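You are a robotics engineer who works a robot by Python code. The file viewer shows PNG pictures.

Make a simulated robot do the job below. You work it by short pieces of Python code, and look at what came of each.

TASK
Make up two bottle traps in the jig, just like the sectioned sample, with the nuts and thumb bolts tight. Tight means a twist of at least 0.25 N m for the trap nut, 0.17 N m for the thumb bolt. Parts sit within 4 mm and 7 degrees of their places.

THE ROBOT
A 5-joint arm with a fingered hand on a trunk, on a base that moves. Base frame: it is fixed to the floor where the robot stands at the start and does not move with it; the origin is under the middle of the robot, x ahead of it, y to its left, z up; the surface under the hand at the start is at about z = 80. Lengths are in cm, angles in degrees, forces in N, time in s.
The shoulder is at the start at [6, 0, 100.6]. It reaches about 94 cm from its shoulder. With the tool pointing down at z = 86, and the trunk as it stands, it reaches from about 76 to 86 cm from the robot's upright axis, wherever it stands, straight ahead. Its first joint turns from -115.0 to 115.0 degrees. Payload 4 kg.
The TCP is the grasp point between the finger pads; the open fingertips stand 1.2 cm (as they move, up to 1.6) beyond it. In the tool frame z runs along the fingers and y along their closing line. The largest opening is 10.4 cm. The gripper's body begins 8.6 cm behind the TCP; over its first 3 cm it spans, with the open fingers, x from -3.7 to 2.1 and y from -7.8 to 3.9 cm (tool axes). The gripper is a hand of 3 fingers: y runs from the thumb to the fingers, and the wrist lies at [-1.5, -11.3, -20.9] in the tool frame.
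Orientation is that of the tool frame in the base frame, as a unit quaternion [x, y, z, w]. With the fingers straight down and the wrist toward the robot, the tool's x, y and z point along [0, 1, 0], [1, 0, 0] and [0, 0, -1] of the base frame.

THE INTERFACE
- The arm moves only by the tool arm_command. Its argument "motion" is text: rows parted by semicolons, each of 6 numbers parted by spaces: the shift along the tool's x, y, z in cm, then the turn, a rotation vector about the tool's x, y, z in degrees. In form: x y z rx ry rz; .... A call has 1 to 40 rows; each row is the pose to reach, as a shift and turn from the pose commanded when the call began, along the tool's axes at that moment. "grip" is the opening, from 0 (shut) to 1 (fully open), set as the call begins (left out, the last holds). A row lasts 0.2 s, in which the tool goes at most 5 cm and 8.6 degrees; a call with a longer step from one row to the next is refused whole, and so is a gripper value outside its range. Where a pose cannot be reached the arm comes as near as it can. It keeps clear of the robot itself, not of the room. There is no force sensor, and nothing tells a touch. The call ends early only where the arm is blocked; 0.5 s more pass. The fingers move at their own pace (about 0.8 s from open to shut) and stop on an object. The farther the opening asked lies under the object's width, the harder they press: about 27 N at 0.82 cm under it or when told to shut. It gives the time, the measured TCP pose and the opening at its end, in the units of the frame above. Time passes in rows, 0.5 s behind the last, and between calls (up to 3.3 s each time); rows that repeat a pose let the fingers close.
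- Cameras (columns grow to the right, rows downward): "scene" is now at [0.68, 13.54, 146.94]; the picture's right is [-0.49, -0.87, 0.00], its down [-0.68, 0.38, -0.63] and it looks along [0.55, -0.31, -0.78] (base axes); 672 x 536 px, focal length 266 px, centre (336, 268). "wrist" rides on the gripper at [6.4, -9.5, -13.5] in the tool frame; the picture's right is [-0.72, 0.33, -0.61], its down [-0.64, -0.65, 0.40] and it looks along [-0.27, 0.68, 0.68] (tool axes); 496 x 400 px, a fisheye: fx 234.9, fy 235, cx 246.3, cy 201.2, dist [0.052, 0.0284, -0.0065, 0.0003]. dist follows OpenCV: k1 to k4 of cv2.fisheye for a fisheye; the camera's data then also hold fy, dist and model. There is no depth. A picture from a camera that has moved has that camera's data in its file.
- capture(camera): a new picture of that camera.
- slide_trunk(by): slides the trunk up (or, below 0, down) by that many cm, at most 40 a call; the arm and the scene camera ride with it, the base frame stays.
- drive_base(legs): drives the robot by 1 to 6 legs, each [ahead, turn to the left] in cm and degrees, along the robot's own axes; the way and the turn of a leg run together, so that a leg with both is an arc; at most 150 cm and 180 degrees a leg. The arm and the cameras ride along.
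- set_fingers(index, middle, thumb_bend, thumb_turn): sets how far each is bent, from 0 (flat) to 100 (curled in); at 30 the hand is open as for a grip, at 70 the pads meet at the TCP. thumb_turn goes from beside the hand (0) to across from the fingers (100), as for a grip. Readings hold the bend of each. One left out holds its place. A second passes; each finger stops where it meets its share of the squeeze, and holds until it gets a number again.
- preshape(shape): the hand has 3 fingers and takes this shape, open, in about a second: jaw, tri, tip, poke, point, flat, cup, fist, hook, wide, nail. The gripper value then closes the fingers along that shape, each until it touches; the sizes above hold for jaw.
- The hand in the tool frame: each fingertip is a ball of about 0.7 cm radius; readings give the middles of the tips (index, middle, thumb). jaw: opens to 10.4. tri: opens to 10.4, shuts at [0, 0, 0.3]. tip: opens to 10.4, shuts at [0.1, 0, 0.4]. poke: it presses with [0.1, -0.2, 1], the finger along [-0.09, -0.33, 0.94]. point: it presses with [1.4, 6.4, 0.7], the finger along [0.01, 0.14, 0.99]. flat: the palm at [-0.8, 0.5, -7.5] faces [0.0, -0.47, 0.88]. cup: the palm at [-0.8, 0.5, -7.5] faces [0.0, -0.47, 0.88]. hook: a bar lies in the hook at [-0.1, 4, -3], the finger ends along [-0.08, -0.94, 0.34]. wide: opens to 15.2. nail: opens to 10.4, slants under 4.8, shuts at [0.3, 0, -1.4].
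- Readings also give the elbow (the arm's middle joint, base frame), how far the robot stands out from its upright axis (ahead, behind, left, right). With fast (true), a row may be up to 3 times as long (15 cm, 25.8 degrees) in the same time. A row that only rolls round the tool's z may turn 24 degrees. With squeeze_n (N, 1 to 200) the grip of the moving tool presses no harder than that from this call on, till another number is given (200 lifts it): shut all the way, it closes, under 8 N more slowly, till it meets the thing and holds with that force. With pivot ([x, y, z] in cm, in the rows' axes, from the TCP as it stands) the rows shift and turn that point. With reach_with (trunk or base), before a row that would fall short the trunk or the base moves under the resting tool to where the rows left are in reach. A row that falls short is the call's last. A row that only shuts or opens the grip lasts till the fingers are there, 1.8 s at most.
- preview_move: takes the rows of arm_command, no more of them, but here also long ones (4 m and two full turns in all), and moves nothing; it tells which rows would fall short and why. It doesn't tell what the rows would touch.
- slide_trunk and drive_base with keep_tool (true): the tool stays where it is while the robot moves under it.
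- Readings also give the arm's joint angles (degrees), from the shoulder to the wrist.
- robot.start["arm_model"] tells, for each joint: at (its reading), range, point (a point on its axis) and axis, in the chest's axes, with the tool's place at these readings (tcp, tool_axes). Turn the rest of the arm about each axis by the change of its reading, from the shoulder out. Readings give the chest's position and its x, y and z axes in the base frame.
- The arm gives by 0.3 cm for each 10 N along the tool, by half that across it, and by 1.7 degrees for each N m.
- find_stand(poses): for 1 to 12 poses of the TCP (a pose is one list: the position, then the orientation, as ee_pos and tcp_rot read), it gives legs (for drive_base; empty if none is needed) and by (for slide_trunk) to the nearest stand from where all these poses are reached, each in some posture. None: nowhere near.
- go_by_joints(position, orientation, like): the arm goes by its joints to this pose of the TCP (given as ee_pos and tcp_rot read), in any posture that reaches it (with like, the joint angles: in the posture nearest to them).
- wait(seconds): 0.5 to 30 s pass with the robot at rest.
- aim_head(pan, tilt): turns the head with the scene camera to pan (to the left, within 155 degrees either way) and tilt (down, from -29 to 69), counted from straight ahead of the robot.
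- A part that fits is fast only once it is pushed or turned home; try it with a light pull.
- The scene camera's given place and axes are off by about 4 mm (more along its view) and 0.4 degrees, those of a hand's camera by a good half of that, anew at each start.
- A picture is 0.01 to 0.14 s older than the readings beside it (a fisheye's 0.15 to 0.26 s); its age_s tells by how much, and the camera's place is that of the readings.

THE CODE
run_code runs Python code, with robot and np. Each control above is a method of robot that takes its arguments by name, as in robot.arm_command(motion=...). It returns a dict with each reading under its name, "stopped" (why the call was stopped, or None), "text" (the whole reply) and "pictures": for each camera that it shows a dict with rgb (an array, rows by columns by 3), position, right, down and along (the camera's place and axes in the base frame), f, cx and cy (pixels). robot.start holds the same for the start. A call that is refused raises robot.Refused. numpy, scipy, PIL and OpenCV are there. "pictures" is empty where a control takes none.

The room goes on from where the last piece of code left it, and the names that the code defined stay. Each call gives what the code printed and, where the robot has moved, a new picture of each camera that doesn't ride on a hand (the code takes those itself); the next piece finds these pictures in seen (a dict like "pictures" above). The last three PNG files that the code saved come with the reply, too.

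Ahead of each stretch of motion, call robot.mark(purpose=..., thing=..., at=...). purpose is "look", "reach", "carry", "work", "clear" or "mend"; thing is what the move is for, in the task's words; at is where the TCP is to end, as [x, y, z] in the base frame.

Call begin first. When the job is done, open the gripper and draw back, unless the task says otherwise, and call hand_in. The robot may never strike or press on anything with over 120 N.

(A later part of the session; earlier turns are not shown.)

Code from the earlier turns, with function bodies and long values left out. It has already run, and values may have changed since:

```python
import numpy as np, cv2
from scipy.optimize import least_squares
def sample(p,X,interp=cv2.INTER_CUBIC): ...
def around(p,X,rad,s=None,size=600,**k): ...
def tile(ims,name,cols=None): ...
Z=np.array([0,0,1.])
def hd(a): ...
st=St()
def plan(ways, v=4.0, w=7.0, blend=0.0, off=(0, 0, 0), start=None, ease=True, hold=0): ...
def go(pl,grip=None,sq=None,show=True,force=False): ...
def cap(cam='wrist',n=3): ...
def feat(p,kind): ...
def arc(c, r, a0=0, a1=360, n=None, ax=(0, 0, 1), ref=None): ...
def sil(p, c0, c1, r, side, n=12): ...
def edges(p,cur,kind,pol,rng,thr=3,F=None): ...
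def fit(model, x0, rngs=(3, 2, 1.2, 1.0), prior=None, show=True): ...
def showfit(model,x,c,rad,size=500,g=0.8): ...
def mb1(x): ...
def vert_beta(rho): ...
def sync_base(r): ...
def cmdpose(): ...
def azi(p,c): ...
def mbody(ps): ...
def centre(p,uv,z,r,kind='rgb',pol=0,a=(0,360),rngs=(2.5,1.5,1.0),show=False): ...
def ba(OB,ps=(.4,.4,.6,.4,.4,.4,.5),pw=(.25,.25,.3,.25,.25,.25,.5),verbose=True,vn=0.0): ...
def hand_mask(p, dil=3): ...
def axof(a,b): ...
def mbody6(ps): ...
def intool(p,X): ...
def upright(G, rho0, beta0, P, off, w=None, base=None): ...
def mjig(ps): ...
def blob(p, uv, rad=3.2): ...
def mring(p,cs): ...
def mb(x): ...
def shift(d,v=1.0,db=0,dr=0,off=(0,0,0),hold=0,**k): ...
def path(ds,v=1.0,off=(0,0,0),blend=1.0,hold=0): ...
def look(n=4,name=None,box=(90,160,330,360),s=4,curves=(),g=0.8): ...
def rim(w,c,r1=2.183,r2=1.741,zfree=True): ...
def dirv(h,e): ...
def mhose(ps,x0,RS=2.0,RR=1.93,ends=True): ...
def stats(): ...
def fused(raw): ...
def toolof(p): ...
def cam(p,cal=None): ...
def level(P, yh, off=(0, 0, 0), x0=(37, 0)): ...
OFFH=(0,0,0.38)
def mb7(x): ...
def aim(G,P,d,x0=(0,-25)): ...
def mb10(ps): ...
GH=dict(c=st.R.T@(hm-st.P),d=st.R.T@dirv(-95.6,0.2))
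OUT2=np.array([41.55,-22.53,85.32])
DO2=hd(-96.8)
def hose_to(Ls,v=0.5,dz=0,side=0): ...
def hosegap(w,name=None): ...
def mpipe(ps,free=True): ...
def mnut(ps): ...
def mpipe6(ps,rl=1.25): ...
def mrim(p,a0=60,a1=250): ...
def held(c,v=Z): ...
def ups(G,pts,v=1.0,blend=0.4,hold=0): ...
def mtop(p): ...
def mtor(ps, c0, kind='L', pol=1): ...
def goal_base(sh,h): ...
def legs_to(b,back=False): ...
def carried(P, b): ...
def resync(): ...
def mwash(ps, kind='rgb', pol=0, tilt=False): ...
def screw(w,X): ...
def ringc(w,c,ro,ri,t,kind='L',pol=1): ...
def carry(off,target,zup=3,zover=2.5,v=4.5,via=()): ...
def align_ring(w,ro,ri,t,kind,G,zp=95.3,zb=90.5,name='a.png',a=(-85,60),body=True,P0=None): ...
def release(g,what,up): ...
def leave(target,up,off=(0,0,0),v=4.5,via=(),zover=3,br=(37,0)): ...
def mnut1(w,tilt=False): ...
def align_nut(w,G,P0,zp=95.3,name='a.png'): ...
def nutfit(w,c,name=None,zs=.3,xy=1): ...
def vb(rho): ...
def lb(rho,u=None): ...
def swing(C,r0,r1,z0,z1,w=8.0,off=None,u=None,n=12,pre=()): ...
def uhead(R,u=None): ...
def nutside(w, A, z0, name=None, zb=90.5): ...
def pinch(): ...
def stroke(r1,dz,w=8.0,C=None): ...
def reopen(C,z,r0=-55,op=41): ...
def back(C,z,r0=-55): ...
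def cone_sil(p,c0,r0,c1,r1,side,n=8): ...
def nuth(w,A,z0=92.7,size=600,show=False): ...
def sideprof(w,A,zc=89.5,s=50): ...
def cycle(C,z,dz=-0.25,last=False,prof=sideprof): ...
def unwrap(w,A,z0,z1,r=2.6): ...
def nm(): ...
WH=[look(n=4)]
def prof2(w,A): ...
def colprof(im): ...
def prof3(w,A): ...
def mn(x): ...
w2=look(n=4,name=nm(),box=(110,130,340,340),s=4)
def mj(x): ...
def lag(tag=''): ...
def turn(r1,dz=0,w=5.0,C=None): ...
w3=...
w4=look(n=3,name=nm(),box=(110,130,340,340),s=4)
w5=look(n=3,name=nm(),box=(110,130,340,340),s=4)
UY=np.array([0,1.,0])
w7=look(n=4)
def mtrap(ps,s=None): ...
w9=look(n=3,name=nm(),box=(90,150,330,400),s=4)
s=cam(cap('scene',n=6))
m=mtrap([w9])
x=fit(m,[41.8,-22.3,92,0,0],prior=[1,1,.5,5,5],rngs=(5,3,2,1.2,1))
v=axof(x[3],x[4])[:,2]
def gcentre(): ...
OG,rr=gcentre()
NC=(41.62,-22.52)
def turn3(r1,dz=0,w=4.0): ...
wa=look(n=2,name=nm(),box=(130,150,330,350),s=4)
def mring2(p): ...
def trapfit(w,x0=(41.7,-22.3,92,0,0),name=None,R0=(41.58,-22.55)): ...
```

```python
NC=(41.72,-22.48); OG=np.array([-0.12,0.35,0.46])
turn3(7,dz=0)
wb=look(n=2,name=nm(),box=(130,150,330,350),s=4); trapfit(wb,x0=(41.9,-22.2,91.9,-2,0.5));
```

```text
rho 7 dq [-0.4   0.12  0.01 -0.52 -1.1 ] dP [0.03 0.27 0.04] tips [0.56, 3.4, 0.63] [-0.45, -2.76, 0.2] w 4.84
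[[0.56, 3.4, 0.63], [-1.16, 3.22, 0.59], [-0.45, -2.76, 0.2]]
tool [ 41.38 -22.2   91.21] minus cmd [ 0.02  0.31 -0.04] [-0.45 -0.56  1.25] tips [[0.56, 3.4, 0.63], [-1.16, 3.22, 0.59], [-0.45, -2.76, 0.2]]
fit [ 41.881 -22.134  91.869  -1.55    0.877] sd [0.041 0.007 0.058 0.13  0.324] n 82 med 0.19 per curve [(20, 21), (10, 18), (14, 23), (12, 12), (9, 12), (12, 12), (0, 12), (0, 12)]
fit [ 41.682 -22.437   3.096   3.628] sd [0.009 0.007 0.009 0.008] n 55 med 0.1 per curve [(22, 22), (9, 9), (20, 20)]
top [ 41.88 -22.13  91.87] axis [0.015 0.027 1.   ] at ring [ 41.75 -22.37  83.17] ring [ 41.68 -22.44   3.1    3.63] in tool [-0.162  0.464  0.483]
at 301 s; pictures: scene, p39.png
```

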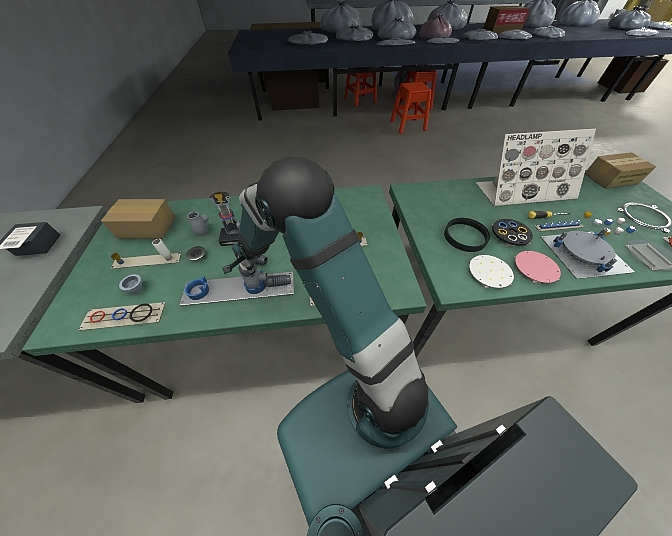

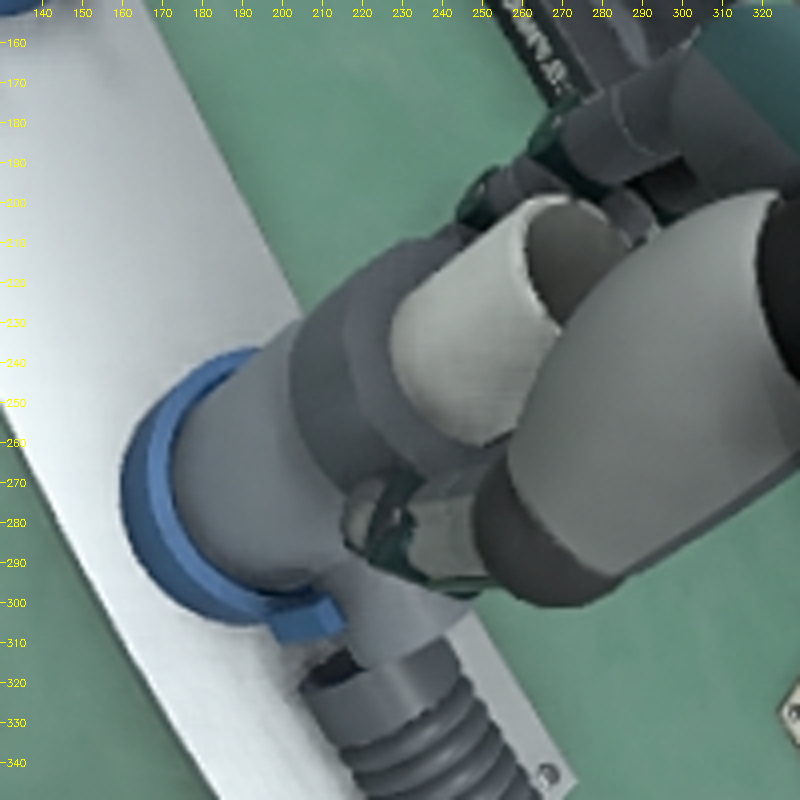

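```python
def unwrap2(w,x,a0=120,a1=280,r=2.6,k=14):
    c=np.array(x[:3]); A=axof(x[3],x[4]); v=A[:,2]
    ex=np.array([1.,0,0]); ex=ex-v*(ex@v); ex/=np.linalg.norm(ex); ey=np.cross(v,ex)
    a=np.radians(np.linspace(a0,a1,800)); zz=np.linspace(0.0,-2.3,100)
    X=c+r*(np.cos(a)[None,:,None]*ex+np.sin(a)[None,:,None]*ey)+zz[:,None,None]*v
    im=sample(w,X).astype(float).mean(2); im=cv2.GaussianBlur(im,(0,0),sigmaX=2,sigmaY=8); im=im-cv2.GaussianBlur(im,(0,0),sigmaX=40,sigmaY=0.1); im=np.clip(128+im*k,0,255).astype(np.uint8)
    im=np.ascontiguousarray(np.dstack([im]*3))
    for d in range(a0,a1,10): cv2.putText(im,str(d),(int((d-a0)/(a1-a0)*800),12),0,0.35,(255,255,0),1)
    cv2.putText(im,'t %.0f'%w['r']['t'] if 't' in w['r'] else '',(2,95),0,0.4,(255,0,0),1)
    return im
wb=look(n=8)
ims=[]
for ww,x0 in ((WH[-1],(41.7,-22.4,91.95,0,0)),(w2,(41.5,-22.48,91.95,0,-1)),(w3,(41.8,-22.5,92,0,0)),(w4,(42,-22.5,92,0,1)),(w5,(42.2,-22.5,92,0,2)),(w7,(42.42,-23.07,92.05,3,3)),(w9,(41.8,-22.1,92,-2,0)),(wa,(41.9,-22.17,91.9,-2,.5)),(wb,(41.9,-22.13,91.9,-1.5,.8))):
    x=fit(mtrap([ww]),list(x0),prior=[.5,.5,.1,3,3],rngs=(4,3,2,1.2,1)); ims.append(unwrap2(ww,x,k=25))
tile(ims,nm(),cols=1)
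```

```text
tool [ 41.38 -22.2   91.21] minus cmd [ 0.02  0.31 -0.04] [-0.45 -0.56  1.25] tips [[0.56, 3.4, 0.63], [-1.16, 3.22, 0.59], [-0.45, -2.76, 0.2]]
fit [ 41.522 -22.552  91.973  -0.202  -0.004] sd [0.048 0.019 0.016 0.154 0.266] n 84 med 0.21 per curve [(18, 21), (13, 18), (6, 23), (12, 12), (8, 12), (12, 12), (10, 12), (0, 12)]
fit [ 41.47  -22.48   91.951   0.026  -1.32 ] sd [0.041 0.012 0.037 0.165 0.398] n 106 med 0.27 per curve [(21, 21), (11, 18), (21, 23), (12, 12), (11, 12), (11, 12), (12, 12), (2, 12)]
fit [ 41.812 -22.478  92.26    0.249   0.335] sd [0.054 0.008 0.063 0.132 0.375] n 81 med 0.18 per curve [(19, 21), (6, 18), (17, 23), (12, 12), (7, 12), (12, 12), (3, 12), (0, 12)]
fit [ 41.896 -22.6    92.437   0.732  -0.034] sd [0.044 0.007 0.062 0.131 0.344] n 73 med 0.18 per curve [(19, 21), (5, 18), (15, 23), (12, 12), (6, 12), (11, 12), (0, 12), (0, 12)]
fit [ 42.58  -22.687  92.026   0.843   2.505] sd [0.065 0.022 0.095 0.265 0.57 ] n 41 med 0.23 per curve [(7, 21), (5, 18), (5, 23), (6, 12), (6, 12), (7, 12), (0, 12), (0, 12)]
fit [ 42.421 -23.07   92.052   3.119   3.164] sd [0.056 0.011 0.056 0.191 0.589] n 80 med 0.25 per curve [(16, 21), (5, 18), (19, 23), (12, 12), (8, 12), (12, 12), (3, 12), (0, 12)]
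fit [ 41.619 -22.05   92.178  -2.589  -2.666] sd [0.071 0.012 0.078 0.152 0.418] n 76 med 0.2 per curve [(21, 21), (5, 18), (15, 23), (12, 12), (7, 12), (11, 12), (0, 12), (0, 12)]
fit [ 41.896 -22.166  91.906  -1.954   0.559] sd [0.04  0.007 0.05  0.125 0.349] n 79 med 0.18 per curve [(19, 21), (8, 18), (15, 23), (12, 12), (8, 12), (12, 12), (0, 12), (0, 12)]
fit [ 41.87  -22.139  91.875  -1.504   0.884] sd [0.039 0.008 0.055 0.128 0.345] n 84 med 0.2 per curve [(21, 21), (11, 18), (14, 23), (12, 12), (9, 12), (12, 12), (0, 12), (0, 12)]
at 301 s; pictures: p40.png
```

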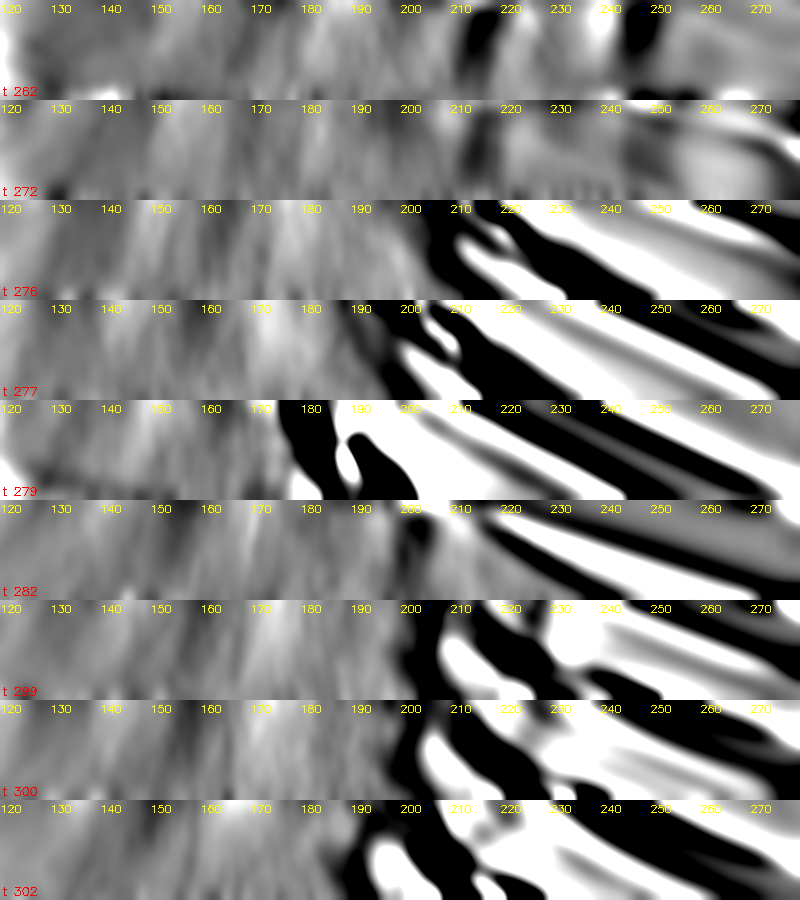

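```python
turn3(15,dz=0)
wc=look(n=8,name=nm(),box=(130,150,330,350),s=4); x=trapfit(wc,x0=(41.9,-22.2,91.9,-1.5,0.8))
ims2=ims[-3:]+[unwrap2(wc,x,k=25)]
tile(ims2,nm(),cols=1)
```

```text
rho 15 dq [-0.44  0.08 -0.2  -0.22 -1.2 ] dP [0.05 0.34 0.04] tips [0.56, 3.4, 0.63] [-0.32, -2.74, 0.29] w 4.98
[[0.56, 3.4, 0.63], [-1.13, 3.3, 0.48], [-0.32, -2.74, 0.29]]
tool [ 41.42 -22.13  91.28] minus cmd [0.05 0.38 0.03] [-0.61 -0.51  1.37] tips [[0.56, 3.4, 0.63], [-1.13, 3.3, 0.48], [-0.32, -2.74, 0.29]]
fit [ 41.547 -22.028  92.522  -2.186  -1.596] sd [0.04  0.006 0.061 0.115 0.329] n 67 med 0.16 per curve [(21, 21), (2, 18), (12, 23), (12, 12), (4, 12), (11, 12), (0, 12), (0, 12)]
fit [ 41.718 -22.434   3.09    3.624] sd [0.011 0.008 0.011 0.01 ] n 54 med 0.1 per curve [(22, 22), (8, 9), (20, 20)]
top [ 41.55 -22.03  92.52] axis [-0.028  0.038  0.999] at ring [ 41.79 -22.36  83.83] ring [ 41.72 -22.43   3.09   3.62] in tool [ 0.035  0.169 -0.085]
at 303 s; pictures: scene, p41.png, p42.png
```

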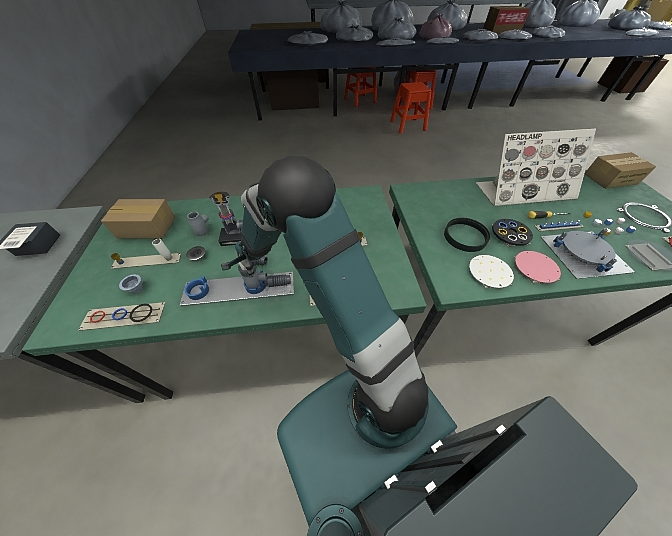

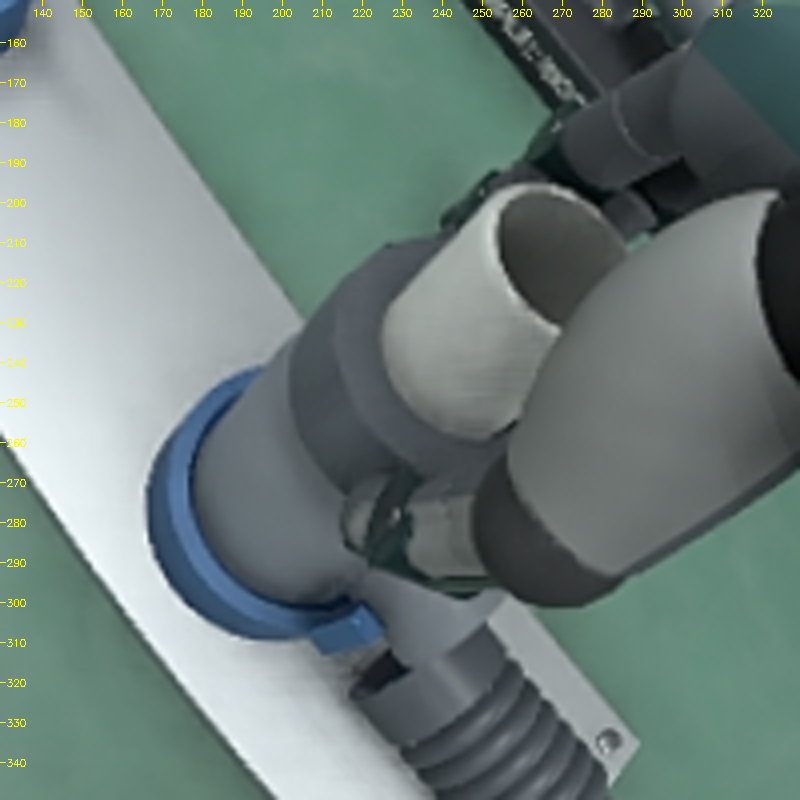

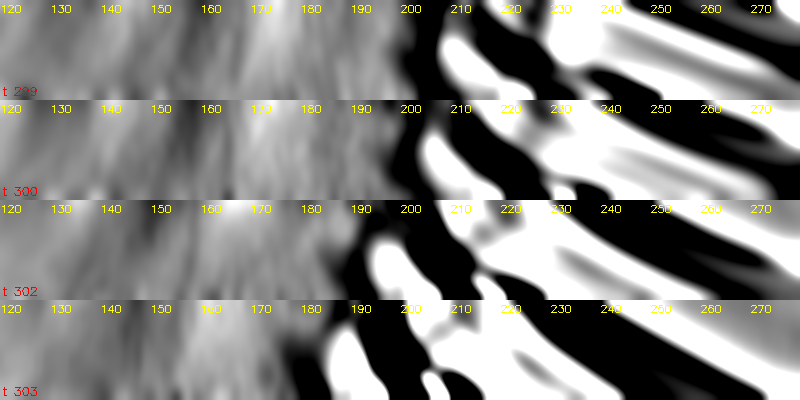

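```python
def rimfree(p):
    return p
x0=[41.1,-27.8,82.85,-95,0]
ps=[w9,wa,wc]
mh=mhose(ps,x0,RS=2.038,RR=1.93)
xh=fit(mh,x0,prior=[1,1,.03,10,.5],rngs=(5,3,2,1.2,1)); print(xh)
showfit(mh,xh,np.array(xh[:3])+hd(xh[3])*3.5,7,size=500) if False else None
cv=lambda p:[k[1][0] for k in mh(xh) if k[0] is p]
tile([around(p,np.array(xh[:3])+hd(xh[3])*3,7,size=600,curves=cv(p),g=0.7) for p in ps],nm(),cols=3)
print(GH, OUT2, DO2)
```

```text
fit [ 40.708 -27.527  83.129 -98.569  -0.428] sd [0.054 0.03  0.094 0.225 0.301] n 157 med 0.31 per curve [(8, 8), (6, 6), (4, 4), (8, 8), (6, 6), (4, 4), (13, 23), (17, 20), (8, 8), (6, 6), (4, 4), (8, 8), (5, 6), (4, 4), (16, 23), (15, 20), (1, 8), (0, 6), (4, 4), (0, 8), (2, 6), (4, 4), (4, 23), (5, 20)]
[ 40.708 -27.527  83.129 -98.569  -0.428]
{'c': array([ 3.746, -0.251,  0.476]), 'd': array([-1.   ,  0.006,  0.011])} [ 41.55 -22.53  85.32] [-0.118 -0.993  0.   ]
at 303 s; pictures: p43.png
```

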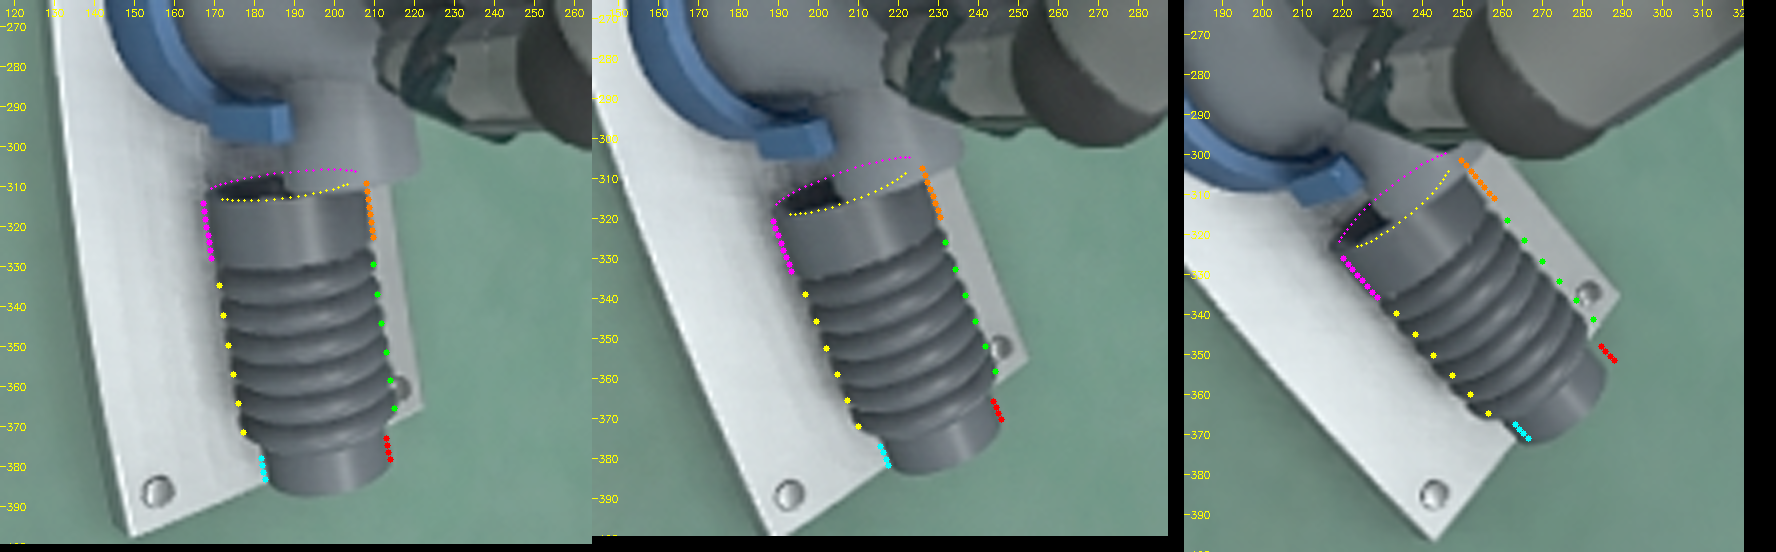

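```python
robot.mark(purpose='clear',thing='trap nut (right trap)',at=[41.3,-22.6,91.2])
c=st.P+st.R@OG
go(swing((41.70,-22.55),st.rho,10,c[2],c[2]-0.05,off=OG,u=UY,w=4,n=2),show=False); lag('eased')
go(shift((0,0,0),hold=1),grip=1.0,show=False); lag('open'); print(st.r['fingertips'])
wd=look(n=3); xt=trapfit(wd,x0=(41.7,-22.4,91.95,0,0),name=nm())
gp=np.array([40.6,-27.5,82.95])+hd(-99)*3.9
print(gp, level(gp,-9,off=OFFH))
```

```text
eased dq [-0.42  0.04 -0.15 -0.07 -0.6 ] dP [0.08 0.36 0.06] tips [0.4, 3.49, 0.57] [0.03, -2.73, 0.35] w 4.98
open dq [-0.02 -0.06  0.05 -0.07  0.2 ] dP [0.14 0.1  0.  ] tips [0.57, 5.69, 0.28] [-0.03, -5.98, 0.19] w 9.76
[[0.57, 5.69, 0.28], [-1.04, 5.87, 0.39], [-0.03, -5.98, 0.19]]
tool [ 41.37 -22.56  91.19] minus cmd [ 0.03  0.02 -0.01] [ 0.13  0.01 -0.1 ] tips [[0.57, 5.69, 0.28], [-1.04, 5.87, 0.39], [-0.03, -5.98, 0.19]]
fit [ 41.622 -22.587  91.964   0.177  -0.056] sd [0.036 0.008 0.057 0.138 0.354] n 91 med 0.21 per curve [(21, 21), (12, 18), (18, 23), (12, 12), (11, 12), (12, 12), (0, 12), (0, 12)]
fit [ 41.772 -22.59    3.115   3.636] sd [0.009 0.007 0.009 0.008] n 52 med 0.09 per curve [(21, 22), (9, 9), (18, 20)]
top [ 41.62 -22.59  91.96] axis [-0.001 -0.003  1.   ] at ring [ 41.63 -22.56  83.26] ring [ 41.77 -22.59   3.11   3.64] in tool [-0.131  0.235  0.364]
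[ 39.99  -31.352  82.95 ] [41.236 30.718]
at 311 s; pictures: scene, p44.png
```

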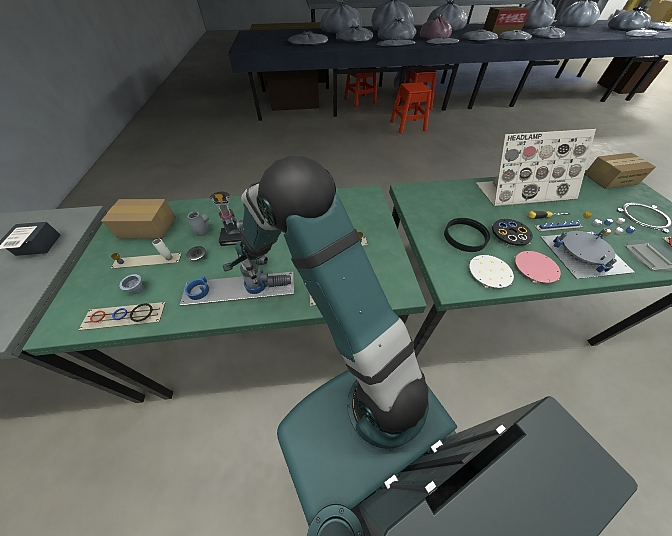

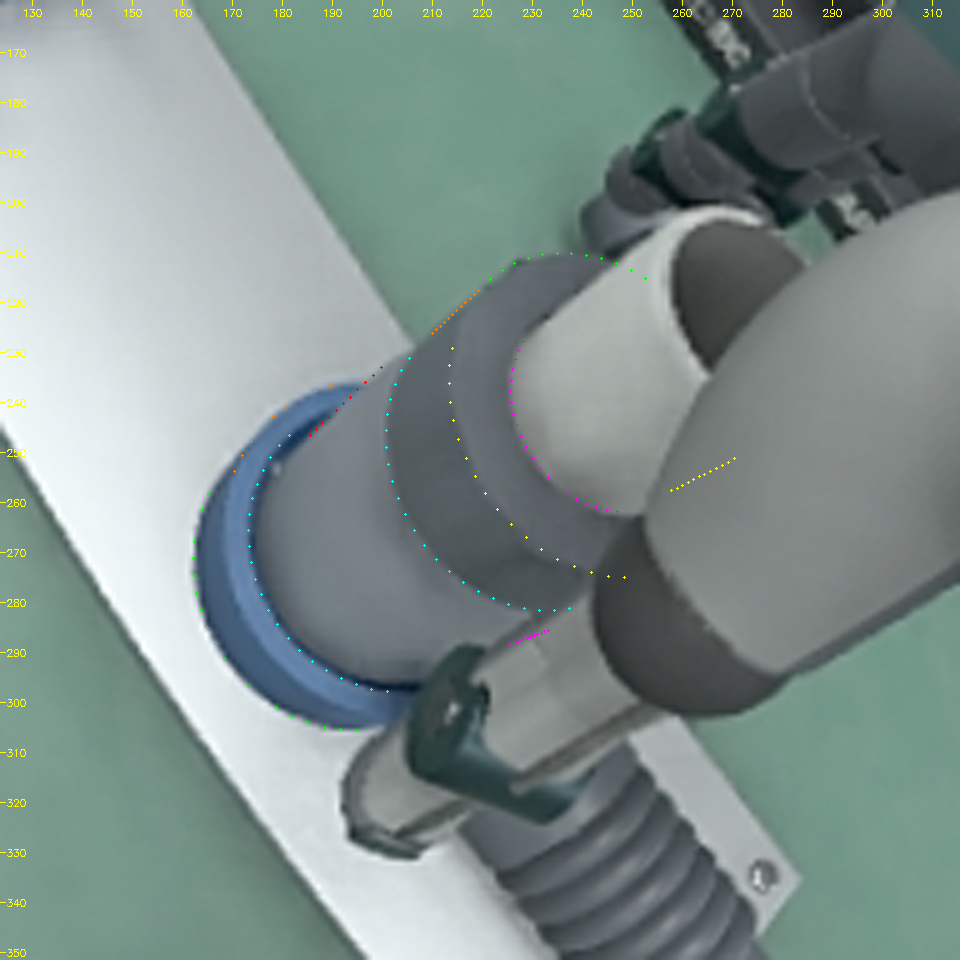

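```python
robot.mark(purpose='mend',thing='hose (fell off the right trap)',at=[40.0,-31.4,88.3])
b,rho=level(gp,-9,off=OFFH)
c=st.P+st.R@OFFH
pl=plan([(c[0]+0.1,c[1]-3.5,c[2]+0.6,39,20,3),(gp[0]+0.2,gp[1]+1.0,91.2,b,rho,3),(gp[0],gp[1],88.0,b,rho,2)],off=OFFH,blend=2)
go(pl,grip=0.85)
we=look(n=4,name=nm(),box=(100,130,380,400),s=3)
```

```text
t 313.2 stopped None ee [40.02, -31.56, 88.45] err [ 0.05 -0.08  0.09] rot err [-0.1  0.   0.2] w 8.53 bend [38.0, 40.0, 39.0, 99.0] q [ -1.   33.5 123.9 -18.6  30.6] H 112.73
tool [ 39.95 -31.48  88.42] minus cmd [-0.02  0.    0.06] [-0.08 -0.    0.15] tips [[0.59, 4.38, 0.64], [-1.1, 4.68, 0.38], [0.01, -3.93, 0.48]]
at 313 s; pictures: scene, p45.png
```

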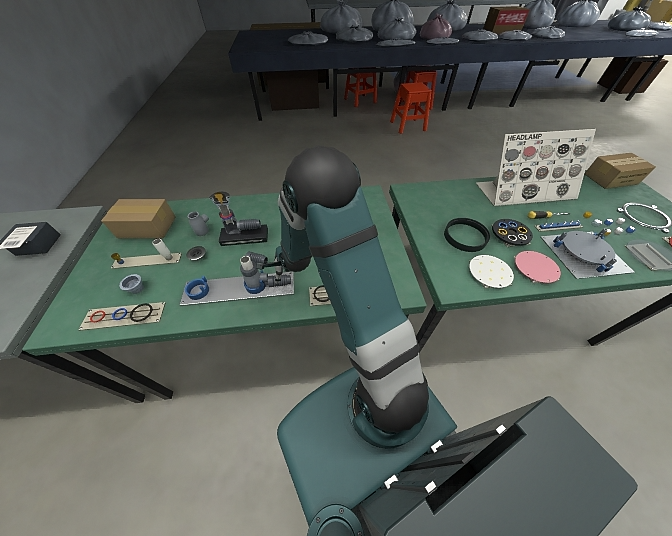

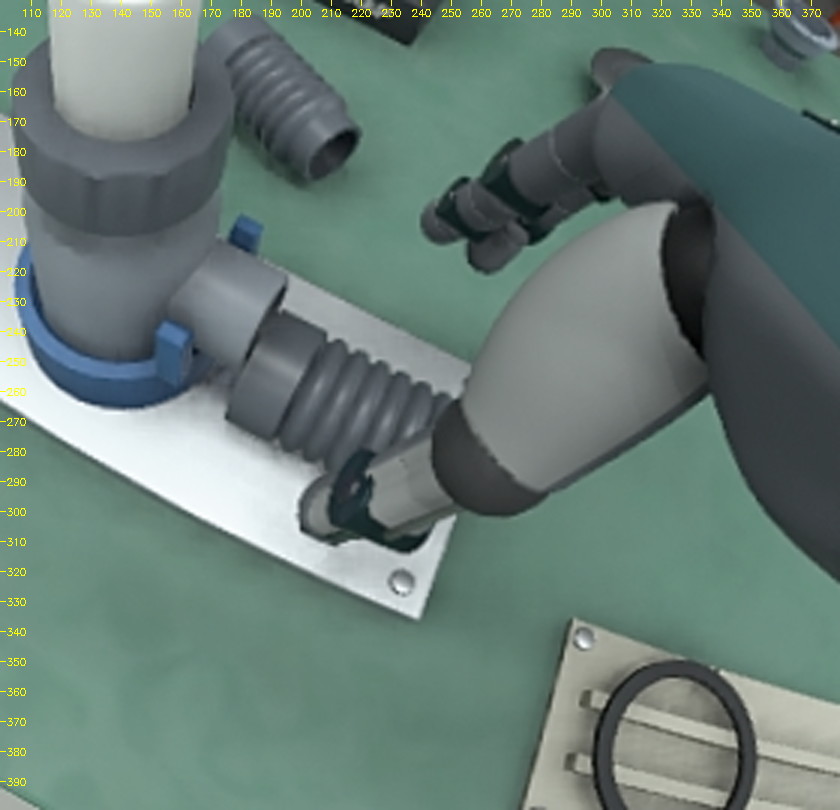

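```python
se=cam(cap('scene',n=6))
def mhose2(p,zfix=None):
    def m(x):
        c=np.array(x[:3]); d=dirv(x[3],x[4]); ref=p['position']-c
        return [(p,sil(p,c+d*.2,c+d*1.6,2.038,s,8),'rgb',0) for s in (1,-1)]+[(p,sil(p,c+d*2.3,c+d*4.65,1.93,s,4),'rgb',0) for s in (1,-1)]+[(p,arc(c,2.038,-70,70,ax=d,ref=ref),'rgb',0),(p,arc(c+d*x[5],2.038,-60,60,ax=d,ref=ref),'L',-1)]
    return m
mh=mhose2(we); xh=fit(mh,[40.6,-27.5,82.95,-99,0,1.8],prior=[1,1,.01,10,.5,.1],rngs=(5,3,2,1.2,1))
def mout(p,A):
    def m(x):
        a=np.array([x[0],x[1],x[2]]); d=hd(x[3]); ref=p['position']-a
        return [(p,sil(p,a+d*3.2,a+d*4.8,1.59,s,8),'rgb',0) for s in (1,-1)]+[(p,arc(a+d*x[4],1.59,-75,75,ax=d,ref=ref),'L',-1),(p,sil(p,a+Z*0.5,a+Z*2.6,2.78,1),'rgb',0),(p,sil(p,a+Z*1.7,a+Z*2.8,2.78,-1),'rgb',0),
                (p,arc([x[0],x[1],91.96],2.603,azi(p,a)+120,azi(p,a)+240),'L',-1),(p,arc([x[0],x[1],91.96-2.33],2.603,azi(p,a)+120,azi(p,a)+240),'L',1)]
    return m
mo=mout(we,None); xo=fit(mo,[41.63,-22.56,85.32,-99,5.0],prior=[.5,.5,.05,10,.1],rngs=(4,3,2,1.2,1))
around(we,[41,-26,85],7,size=900,name=nm(),curves=[k[1][0] for k in mh(xh)+mo(xo)],g=0.7)
```

```text
fit [ 40.673 -27.552  82.95  -97.082  -0.275   1.805] sd [0.013 0.024 0.009 0.572 0.571 0.015] n 60 med 0.19 per curve [(8, 8), (8, 8), (0, 4), (4, 4), (20, 23), (14, 20)]
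fit [ 41.576 -22.676  85.463 -98.803   5.149] sd [0.006 0.007 0.051 0.367 0.015] n 99 med 0.2 per curve [(6, 8), (6, 8), (22, 25), (12, 12), (12, 12), (16, 20), (20, 20)]
at 313 s; pictures: p46.png
```

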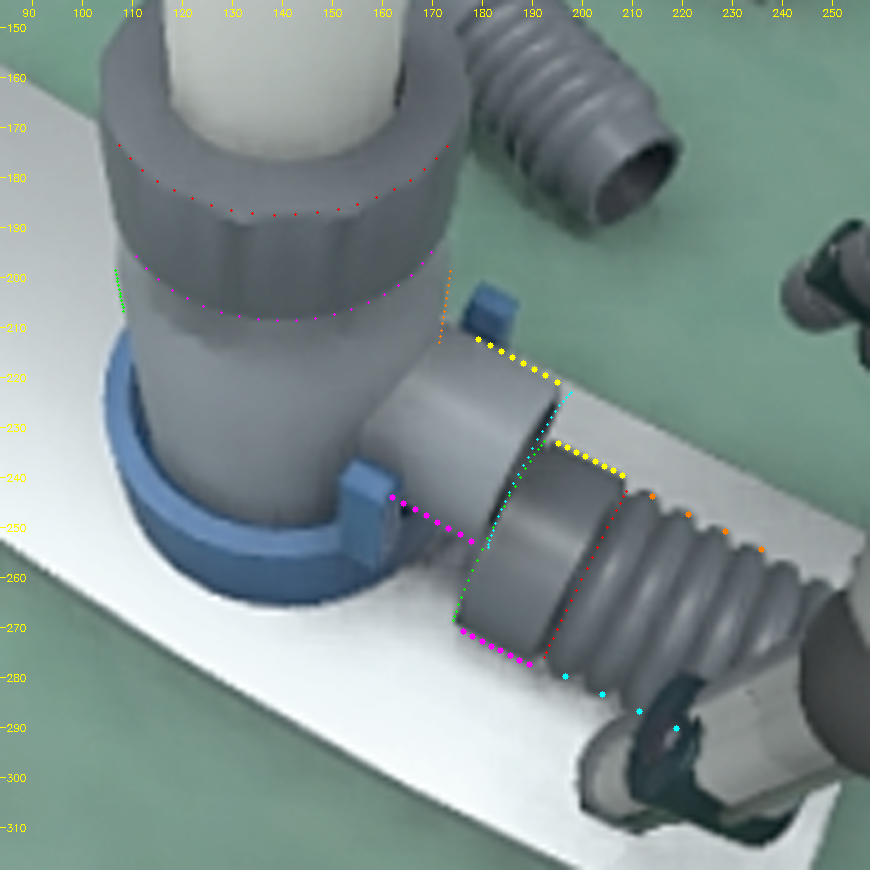

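```python
hh=-97.8; mouth=np.array([40.67,-27.55,82.95]); gp=mouth+hd(hh)*3.9
OFFH2=np.array([0,-0.1,0.45])
b,rho=level(gp,hh+90,off=OFFH2)
robot.mark(purpose='mend',thing='hose (fell off the right trap)',at=list(gp.round(1)))
go(plan([(gp[0],gp[1],85.5,b,rho,2.5),(*gp,b,rho,1.5)],off=OFFH2,blend=1),grip=0.72,show=False)
go(shift((0,0,0),hold=1),grip=0,sq=27); print(st.r['fingertips'])
wf=look(n=3,name=nm(),box=(110,130,330,340),s=4)
```

```text
t 316.6 stopped None ee [40.22, -31.56, 83.48] err [-0.    0.01  0.1 ] rot err [ 0.1 -0.  -0.3] w 3.39 bend [59.0, 58.0, 55.0, 100.0] q [ -0.8  41.7 121.  -23.3  29.1] H 112.73
[[0.54, 2.17, 0.39], [-1.1, 2.28, 0.46], [0.03, -2.66, 0.3]]
tool [ 40.24 -31.54  83.42] minus cmd [0.02 0.03 0.04] [ 0.07  0.12 -0.15] tips [[0.54, 2.17, 0.39], [-1.1, 2.28, 0.46], [0.03, -2.66, 0.3]]
at 317 s; pictures: scene, p47.png
```

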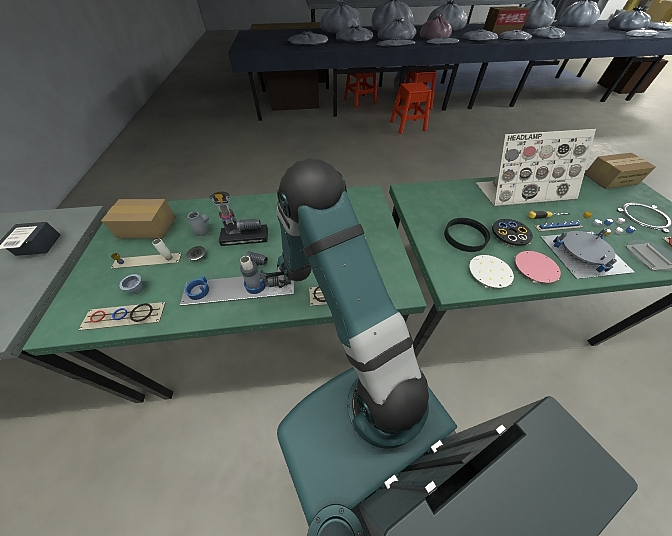

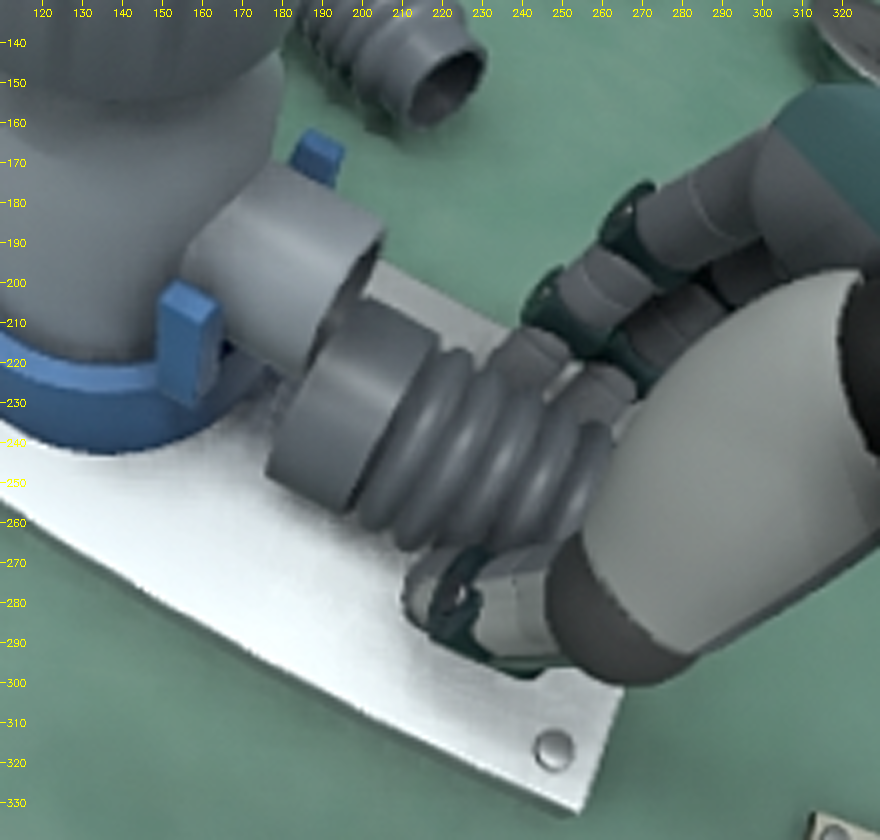

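```python
mh=mhose2(wf); xh=fit(mh,[40.67,-27.55,82.95,-97.8,0,1.8],prior=[1,1,.01,10,.5,.05],rngs=(5,3,2,1.2,1))
xo=fit(mout(wf,None),[41.6,-22.62,85.35,-99,5.05],prior=[.5,.5,.03,10,.1],rngs=(4,3,2,1.2,1))
Pt,Rt=toolof(wf)
GH=dict(c=Rt.T@(xh[:3]-Pt),d=Rt.T@dirv(xh[3],xh[4])); print(GH)
OUT2=np.array([41.6,-22.63,85.35]); DO2=hd(-98.5)
m0=st.P+st.R@GH['c']
(b,rho),_=aim(GH,OUT2+DO2*5.75,DO2,x0=(st.beta,st.rho)); print(b,rho,st.beta,st.rho)
pl=plan([(*(m0+DO2*0.7+Z*0.7),st.beta,st.rho,1.0),(*(OUT2+DO2*5.75),b,rho,1.2)],off=GH['c'],blend=0.4)
go(pl)
wg=look(n=5,name=nm(),box=(110,130,330,340),s=4)
```

```text
fit [ 40.622 -27.43   82.951 -96.883  -1.439   1.806] sd [0.008 0.019 0.007 0.418 0.502 0.008] n 62 med 0.14 per curve [(8, 8), (8, 8), (0, 4), (3, 4), (21, 23), (16, 20)]
fit [ 41.621 -22.557  85.535 -99.609   5.194] sd [0.013 0.01  0.062 0.589 0.032] n 87 med 0.3 per curve [(7, 8), (8, 8), (17, 25), (11, 12), (12, 12), (13, 20), (14, 20)]
{'c': array([ 3.76 , -0.191,  1.75 ]), 'd': array([-0.956,  0.019, -0.294])}
35.62071695848561 29.976955277422427 40.74992699631508 29.0088459976525
t 318.0 stopped None ee [40.29, -32.48, 85.85] err [-0.01 -0.07 -0.06] rot err [ 0.2 -0.1 -0.1] w 3.0 bend [59.0, 58.0, 55.0, 100.0] q [  0.1  37.2 119.4 -12.4  30.1] H 112.73
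tool [ 40.34 -32.43  85.91] minus cmd [ 0.04 -0.02 -0.  ] [ 0.13 -0.13 -0.09] tips [[0.54, 2.17, 0.39], [-1.12, 2.19, 0.43], [0.03, -2.66, 0.3]]
at 318 s; pictures: scene, p48.png
```

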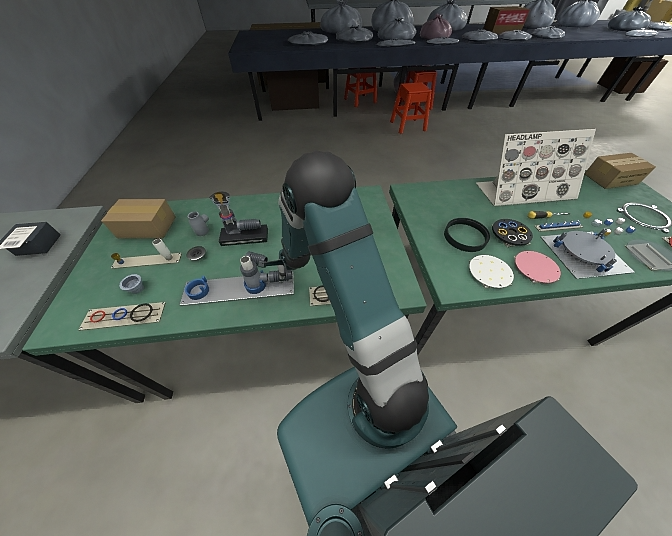

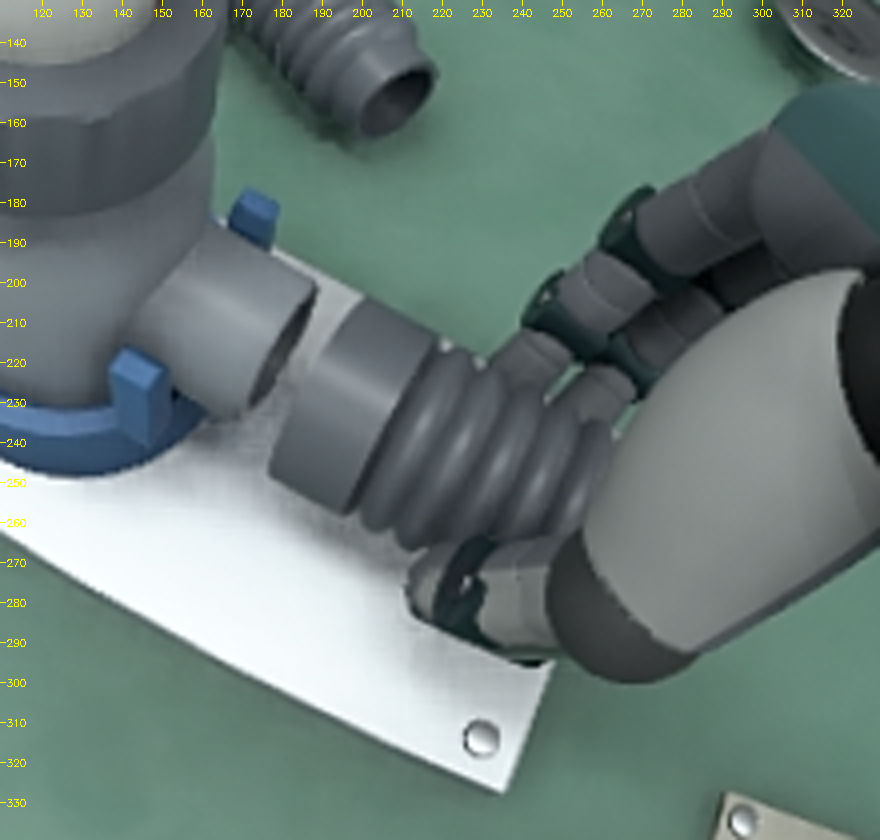

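```python
def mout2(ps):
    def m(x):
        a=np.array([x[0],x[1],x[2]]); d=hd(x[3]); o=[]
        for p in ps:
            ref=p['position']-a
            o+=[(p,sil(p,a+d*3.3,a+d*4.8,x[5],s,8),'rgb',0) for s in (1,-1)]+[(p,arc(a+d*x[4],x[5],-75,75,ax=d,ref=ref),'L',-1)]
        return o
    return m
for ps in ([we],[wf],[wg],[we,wf,wg]):
    mo=mout2(ps); xo=fit(mo,[41.6,-22.62,85.35,-99,5.05,1.59],prior=[.05,.05,.3 ,10,.2,.05 if len(ps)>1 else .001],rngs=(4,3,2,1.2,1))
    print('end',(xo[:3]+hd(xo[3])*xo[4]).round(2))
Pt,Rt=toolof(wg); c=Pt+Rt@GH['c']; d=Rt@GH['d']; print('pred',c.round(2),np.degrees(np.arctan2(d[1],d[0])),np.degrees(np.arcsin(d[2])))
mh=mhose2(wg); xh=fit(mh,[*c,np.degrees(np.arctan2(d[1],d[0])),np.degrees(np.arcsin(d[2])),1.8],prior=[1,1,.1,10,1,.05],rngs=(5,3,2,1.2,1))
mo=mout2([wg]); xo1=fit(mo,[41.6,-22.62,85.4,-99,5.1,1.59],prior=[.2,.2,.03,10,.2,.001],rngs=(4,3,2,1.2,1))
e=xo1[:3]+hd(xo1[3])*xo1[4]; print('end',e.round(2),'mouth-end',((xh[:3]-e)@np.c_[hd(xo1[3]),np.cross(Z,hd(xo1[3])),Z]).round(2))
around(wg,e,5,size=900,name=nm(),curves=[k[1][0] for k in mh(xh)+mo(xo1)],g=0.7)
se=cam(cap('scene',n=8)); around(se,e,8,size=800,name=nm(),g=0.7)
```

```text
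fit [ 41.616 -22.63   85.465 -99.143   5.206   1.59 ] sd [0.028 0.032 0.052 0.246 0.034 0.001] n 40 med 0.13 per curve [(7, 8), (4, 8), (23, 25)]
end [ 40.79 -27.77  85.47]
fit [ 41.575 -22.621  85.588 -99.671   5.134   1.59 ] sd [0.06  0.065 0.075 0.629 0.071 0.001] n 39 med 0.27 per curve [(8, 8), (8, 8), (17, 25)]
end [ 40.71 -27.68  85.59]
fit [ 41.613 -22.629  85.707 -97.385   5.291   1.59 ] sd [0.047 0.053 0.09  0.899 0.058 0.001] n 34 med 0.21 per curve [(6, 8), (8, 8), (14, 25)]
end [ 40.93 -27.88  85.71]
fit [  42.499  -22.629   84.5   -101.687    5.269    1.722] sd [0.136 0.103 0.176 0.779 0.109 0.023] n 95 med 0.4 per curve [(3, 8), (8, 8), (22, 25), (8, 8), (8, 8), (11, 25), (6, 8), (8, 8), (15, 25)]
end [ 41.43 -27.79  84.5 ]
pred [ 40.79 -28.34  85.36] -98.59193671169824 -0.1516975720262142
fit [  40.817  -28.451   85.303 -100.317    2.774    1.822] sd [0.018 0.015 0.035 0.289 0.459 0.008] n 66 med 0.13 per curve [(8, 8), (8, 8), (1, 4), (2, 4), (23, 23), (18, 20)]
fit [ 41.663 -22.736  85.639 -97.808   5.186   1.59 ] sd [0.091 0.201 0.11  1.067 0.202 0.001] n 35 med 0.22 per curve [(8, 8), (7, 8), (14, 25)]
end [ 40.96 -27.87  85.64] mouth-end [ 0.59 -0.06 -0.34]
at 318 s; pictures: p49.png, p50.png
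```

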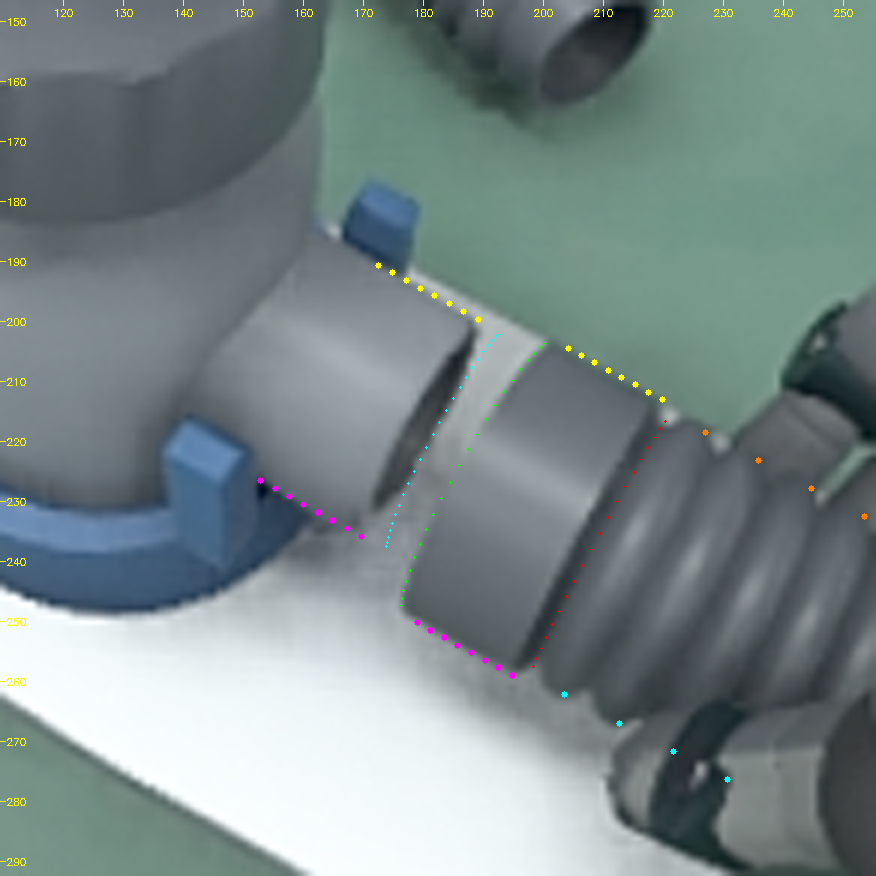

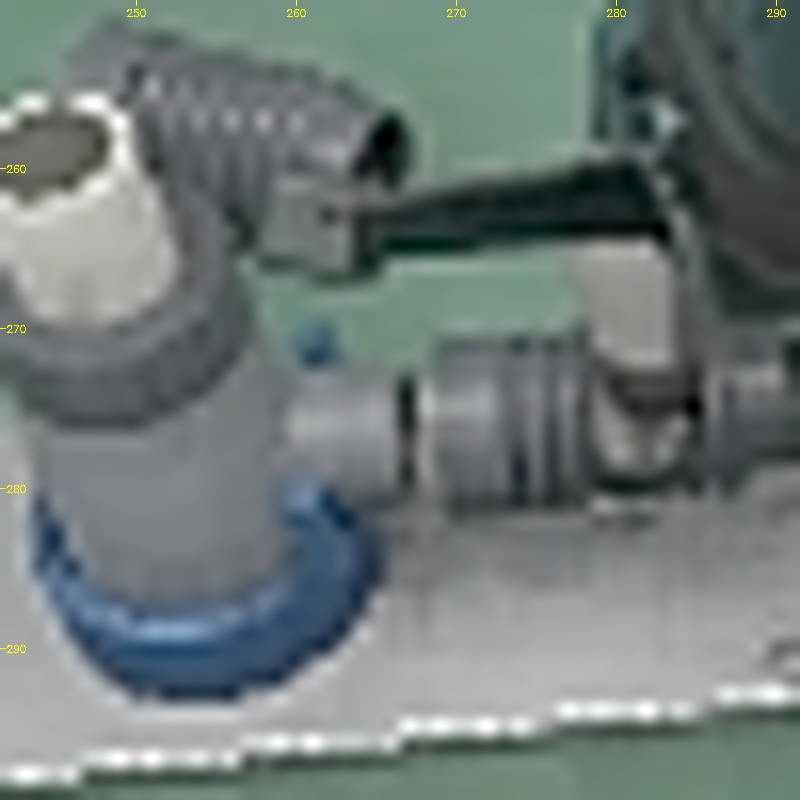

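```python
def mout3(p):
    def m(x):
        a=np.array([x[0],x[1],x[2]]); d=hd(x[3]); ref=p['position']-a; az=azi(p,a)
        return [(p,sil(p,a+d*3.3,a+d*4.7,1.59,s,8),'rgb',0) for s in (1,-1)]+[(p,arc(a+d*x[4],1.59,-55,55,ax=d,ref=ref),'L',-1),(p,sil(p,a+Z*1.7,a+Z*2.8,2.78,-1),'rgb',0),
                (p,arc(a+Z*6.56,2.603,az+120,az+240),'L',-1),(p,arc(a+Z*6.56,2.603,az-110,az-60),'rgb',0),(p,arc(a+Z*6.56,1.6,az+120,az+240),'L',-1),(p,arc(a+Z*(6.56-2.33),2.603,az+120,az+240),'L',1)]
    return m
ims=[]
for p in (we,wf,wg):
    mo=mout3(p); xo=fit(mo,[41.6,-22.62,85.4,-98.5,4.97],prior=[.3,.3,.02,10,.1],rngs=(3,2,1.2,1)); print('end',(xo[:3]+hd(xo[3])*5).round(2))
    mr=mring2(p); xr=fit(mr,[41.7,-22.55,3.1,3.63],prior=[1,1,.01,.01])
    ims.append(around(p,xo[:3]+hd(xo[3])*2+Z*2,7,size=600,curves=[k[1][0] for k in mo(xo)+mr(xr)],g=0.7))
tile(ims,nm(),cols=3)
```

```text
fit [ 41.567 -22.696  85.388 -98.185   5.117] sd [0.021 0.016 0.031 0.28  0.022] n 109 med 0.27 per curve [(7, 8), (4, 8), (17, 18), (12, 12), (16, 20), (8, 8), (20, 20), (20, 20)]
end [ 40.85 -27.64  85.39]
fit [ 41.739 -22.564   3.095   3.631] sd [0.006 0.005 0.005 0.004] n 50 med 0.1 per curve [(19, 22), (8, 9), (19, 20)]
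fit [ 41.564 -22.602  85.432 -98.037   5.115] sd [0.036 0.027 0.033 0.403 0.039] n 103 med 0.37 per curve [(8, 8), (8, 8), (13, 18), (12, 12), (15, 20), (7, 8), (20, 20), (15, 20)]
end [ 40.86 -27.55  85.43]
fit [ 41.772 -22.417   3.094   3.645] sd [0.009 0.005 0.007 0.007] n 49 med 0.12 per curve [(17, 22), (8, 9), (20, 20)]
fit [ 41.766 -22.586  85.562 -98.462   5.204] sd [0.021 0.016 0.032 0.251 0.029] n 97 med 0.27 per curve [(7, 8), (8, 8), (7, 18), (12, 12), (16, 20), (6, 8), (16, 20), (20, 20)]
end [ 41.03 -27.53  85.56]
fit [ 41.943 -22.412   3.102   3.658] sd [0.007 0.005 0.005 0.006] n 48 med 0.1 per curve [(17, 22), (9, 9), (18, 20)]
at 318 s; pictures: none, as the robot has not moved
```

```python
OUT2=np.array([41.6+0.14,-22.63,85.35+0.16]); 
go(hose_to([5.45,4.55],v=0.5)); lag()
wh=look(n=3,name=nm(),box=(110,130,330,340),s=4)
```

```text
t 319.4 stopped None ee [40.63, -31.16, 86.04] err [-0.01  0.06 -0.02] rot err [ 0.1 -0.  -0.1] w 3.0 bend [59.0, 58.0, 55.0, 100.0] q [ -1.   37.6 117.1  -8.7  31.3] H 112.73
 dq [-0.04 -0.08  0.12 -0.19  0.  ] dP [-0.01  0.06 -0.02] tips [0.54, 2.17, 0.39] [0.03, -2.66, 0.3] w 3.0
tool [ 40.61 -31.16  86.03] minus cmd [-0.03  0.06 -0.03] [ 0.09 -0.08  0.04] tips [[0.54, 2.17, 0.39], [-1.12, 2.19, 0.43], [0.03, -2.66, 0.3]]
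at 319 s; pictures: scene, p52.png
```

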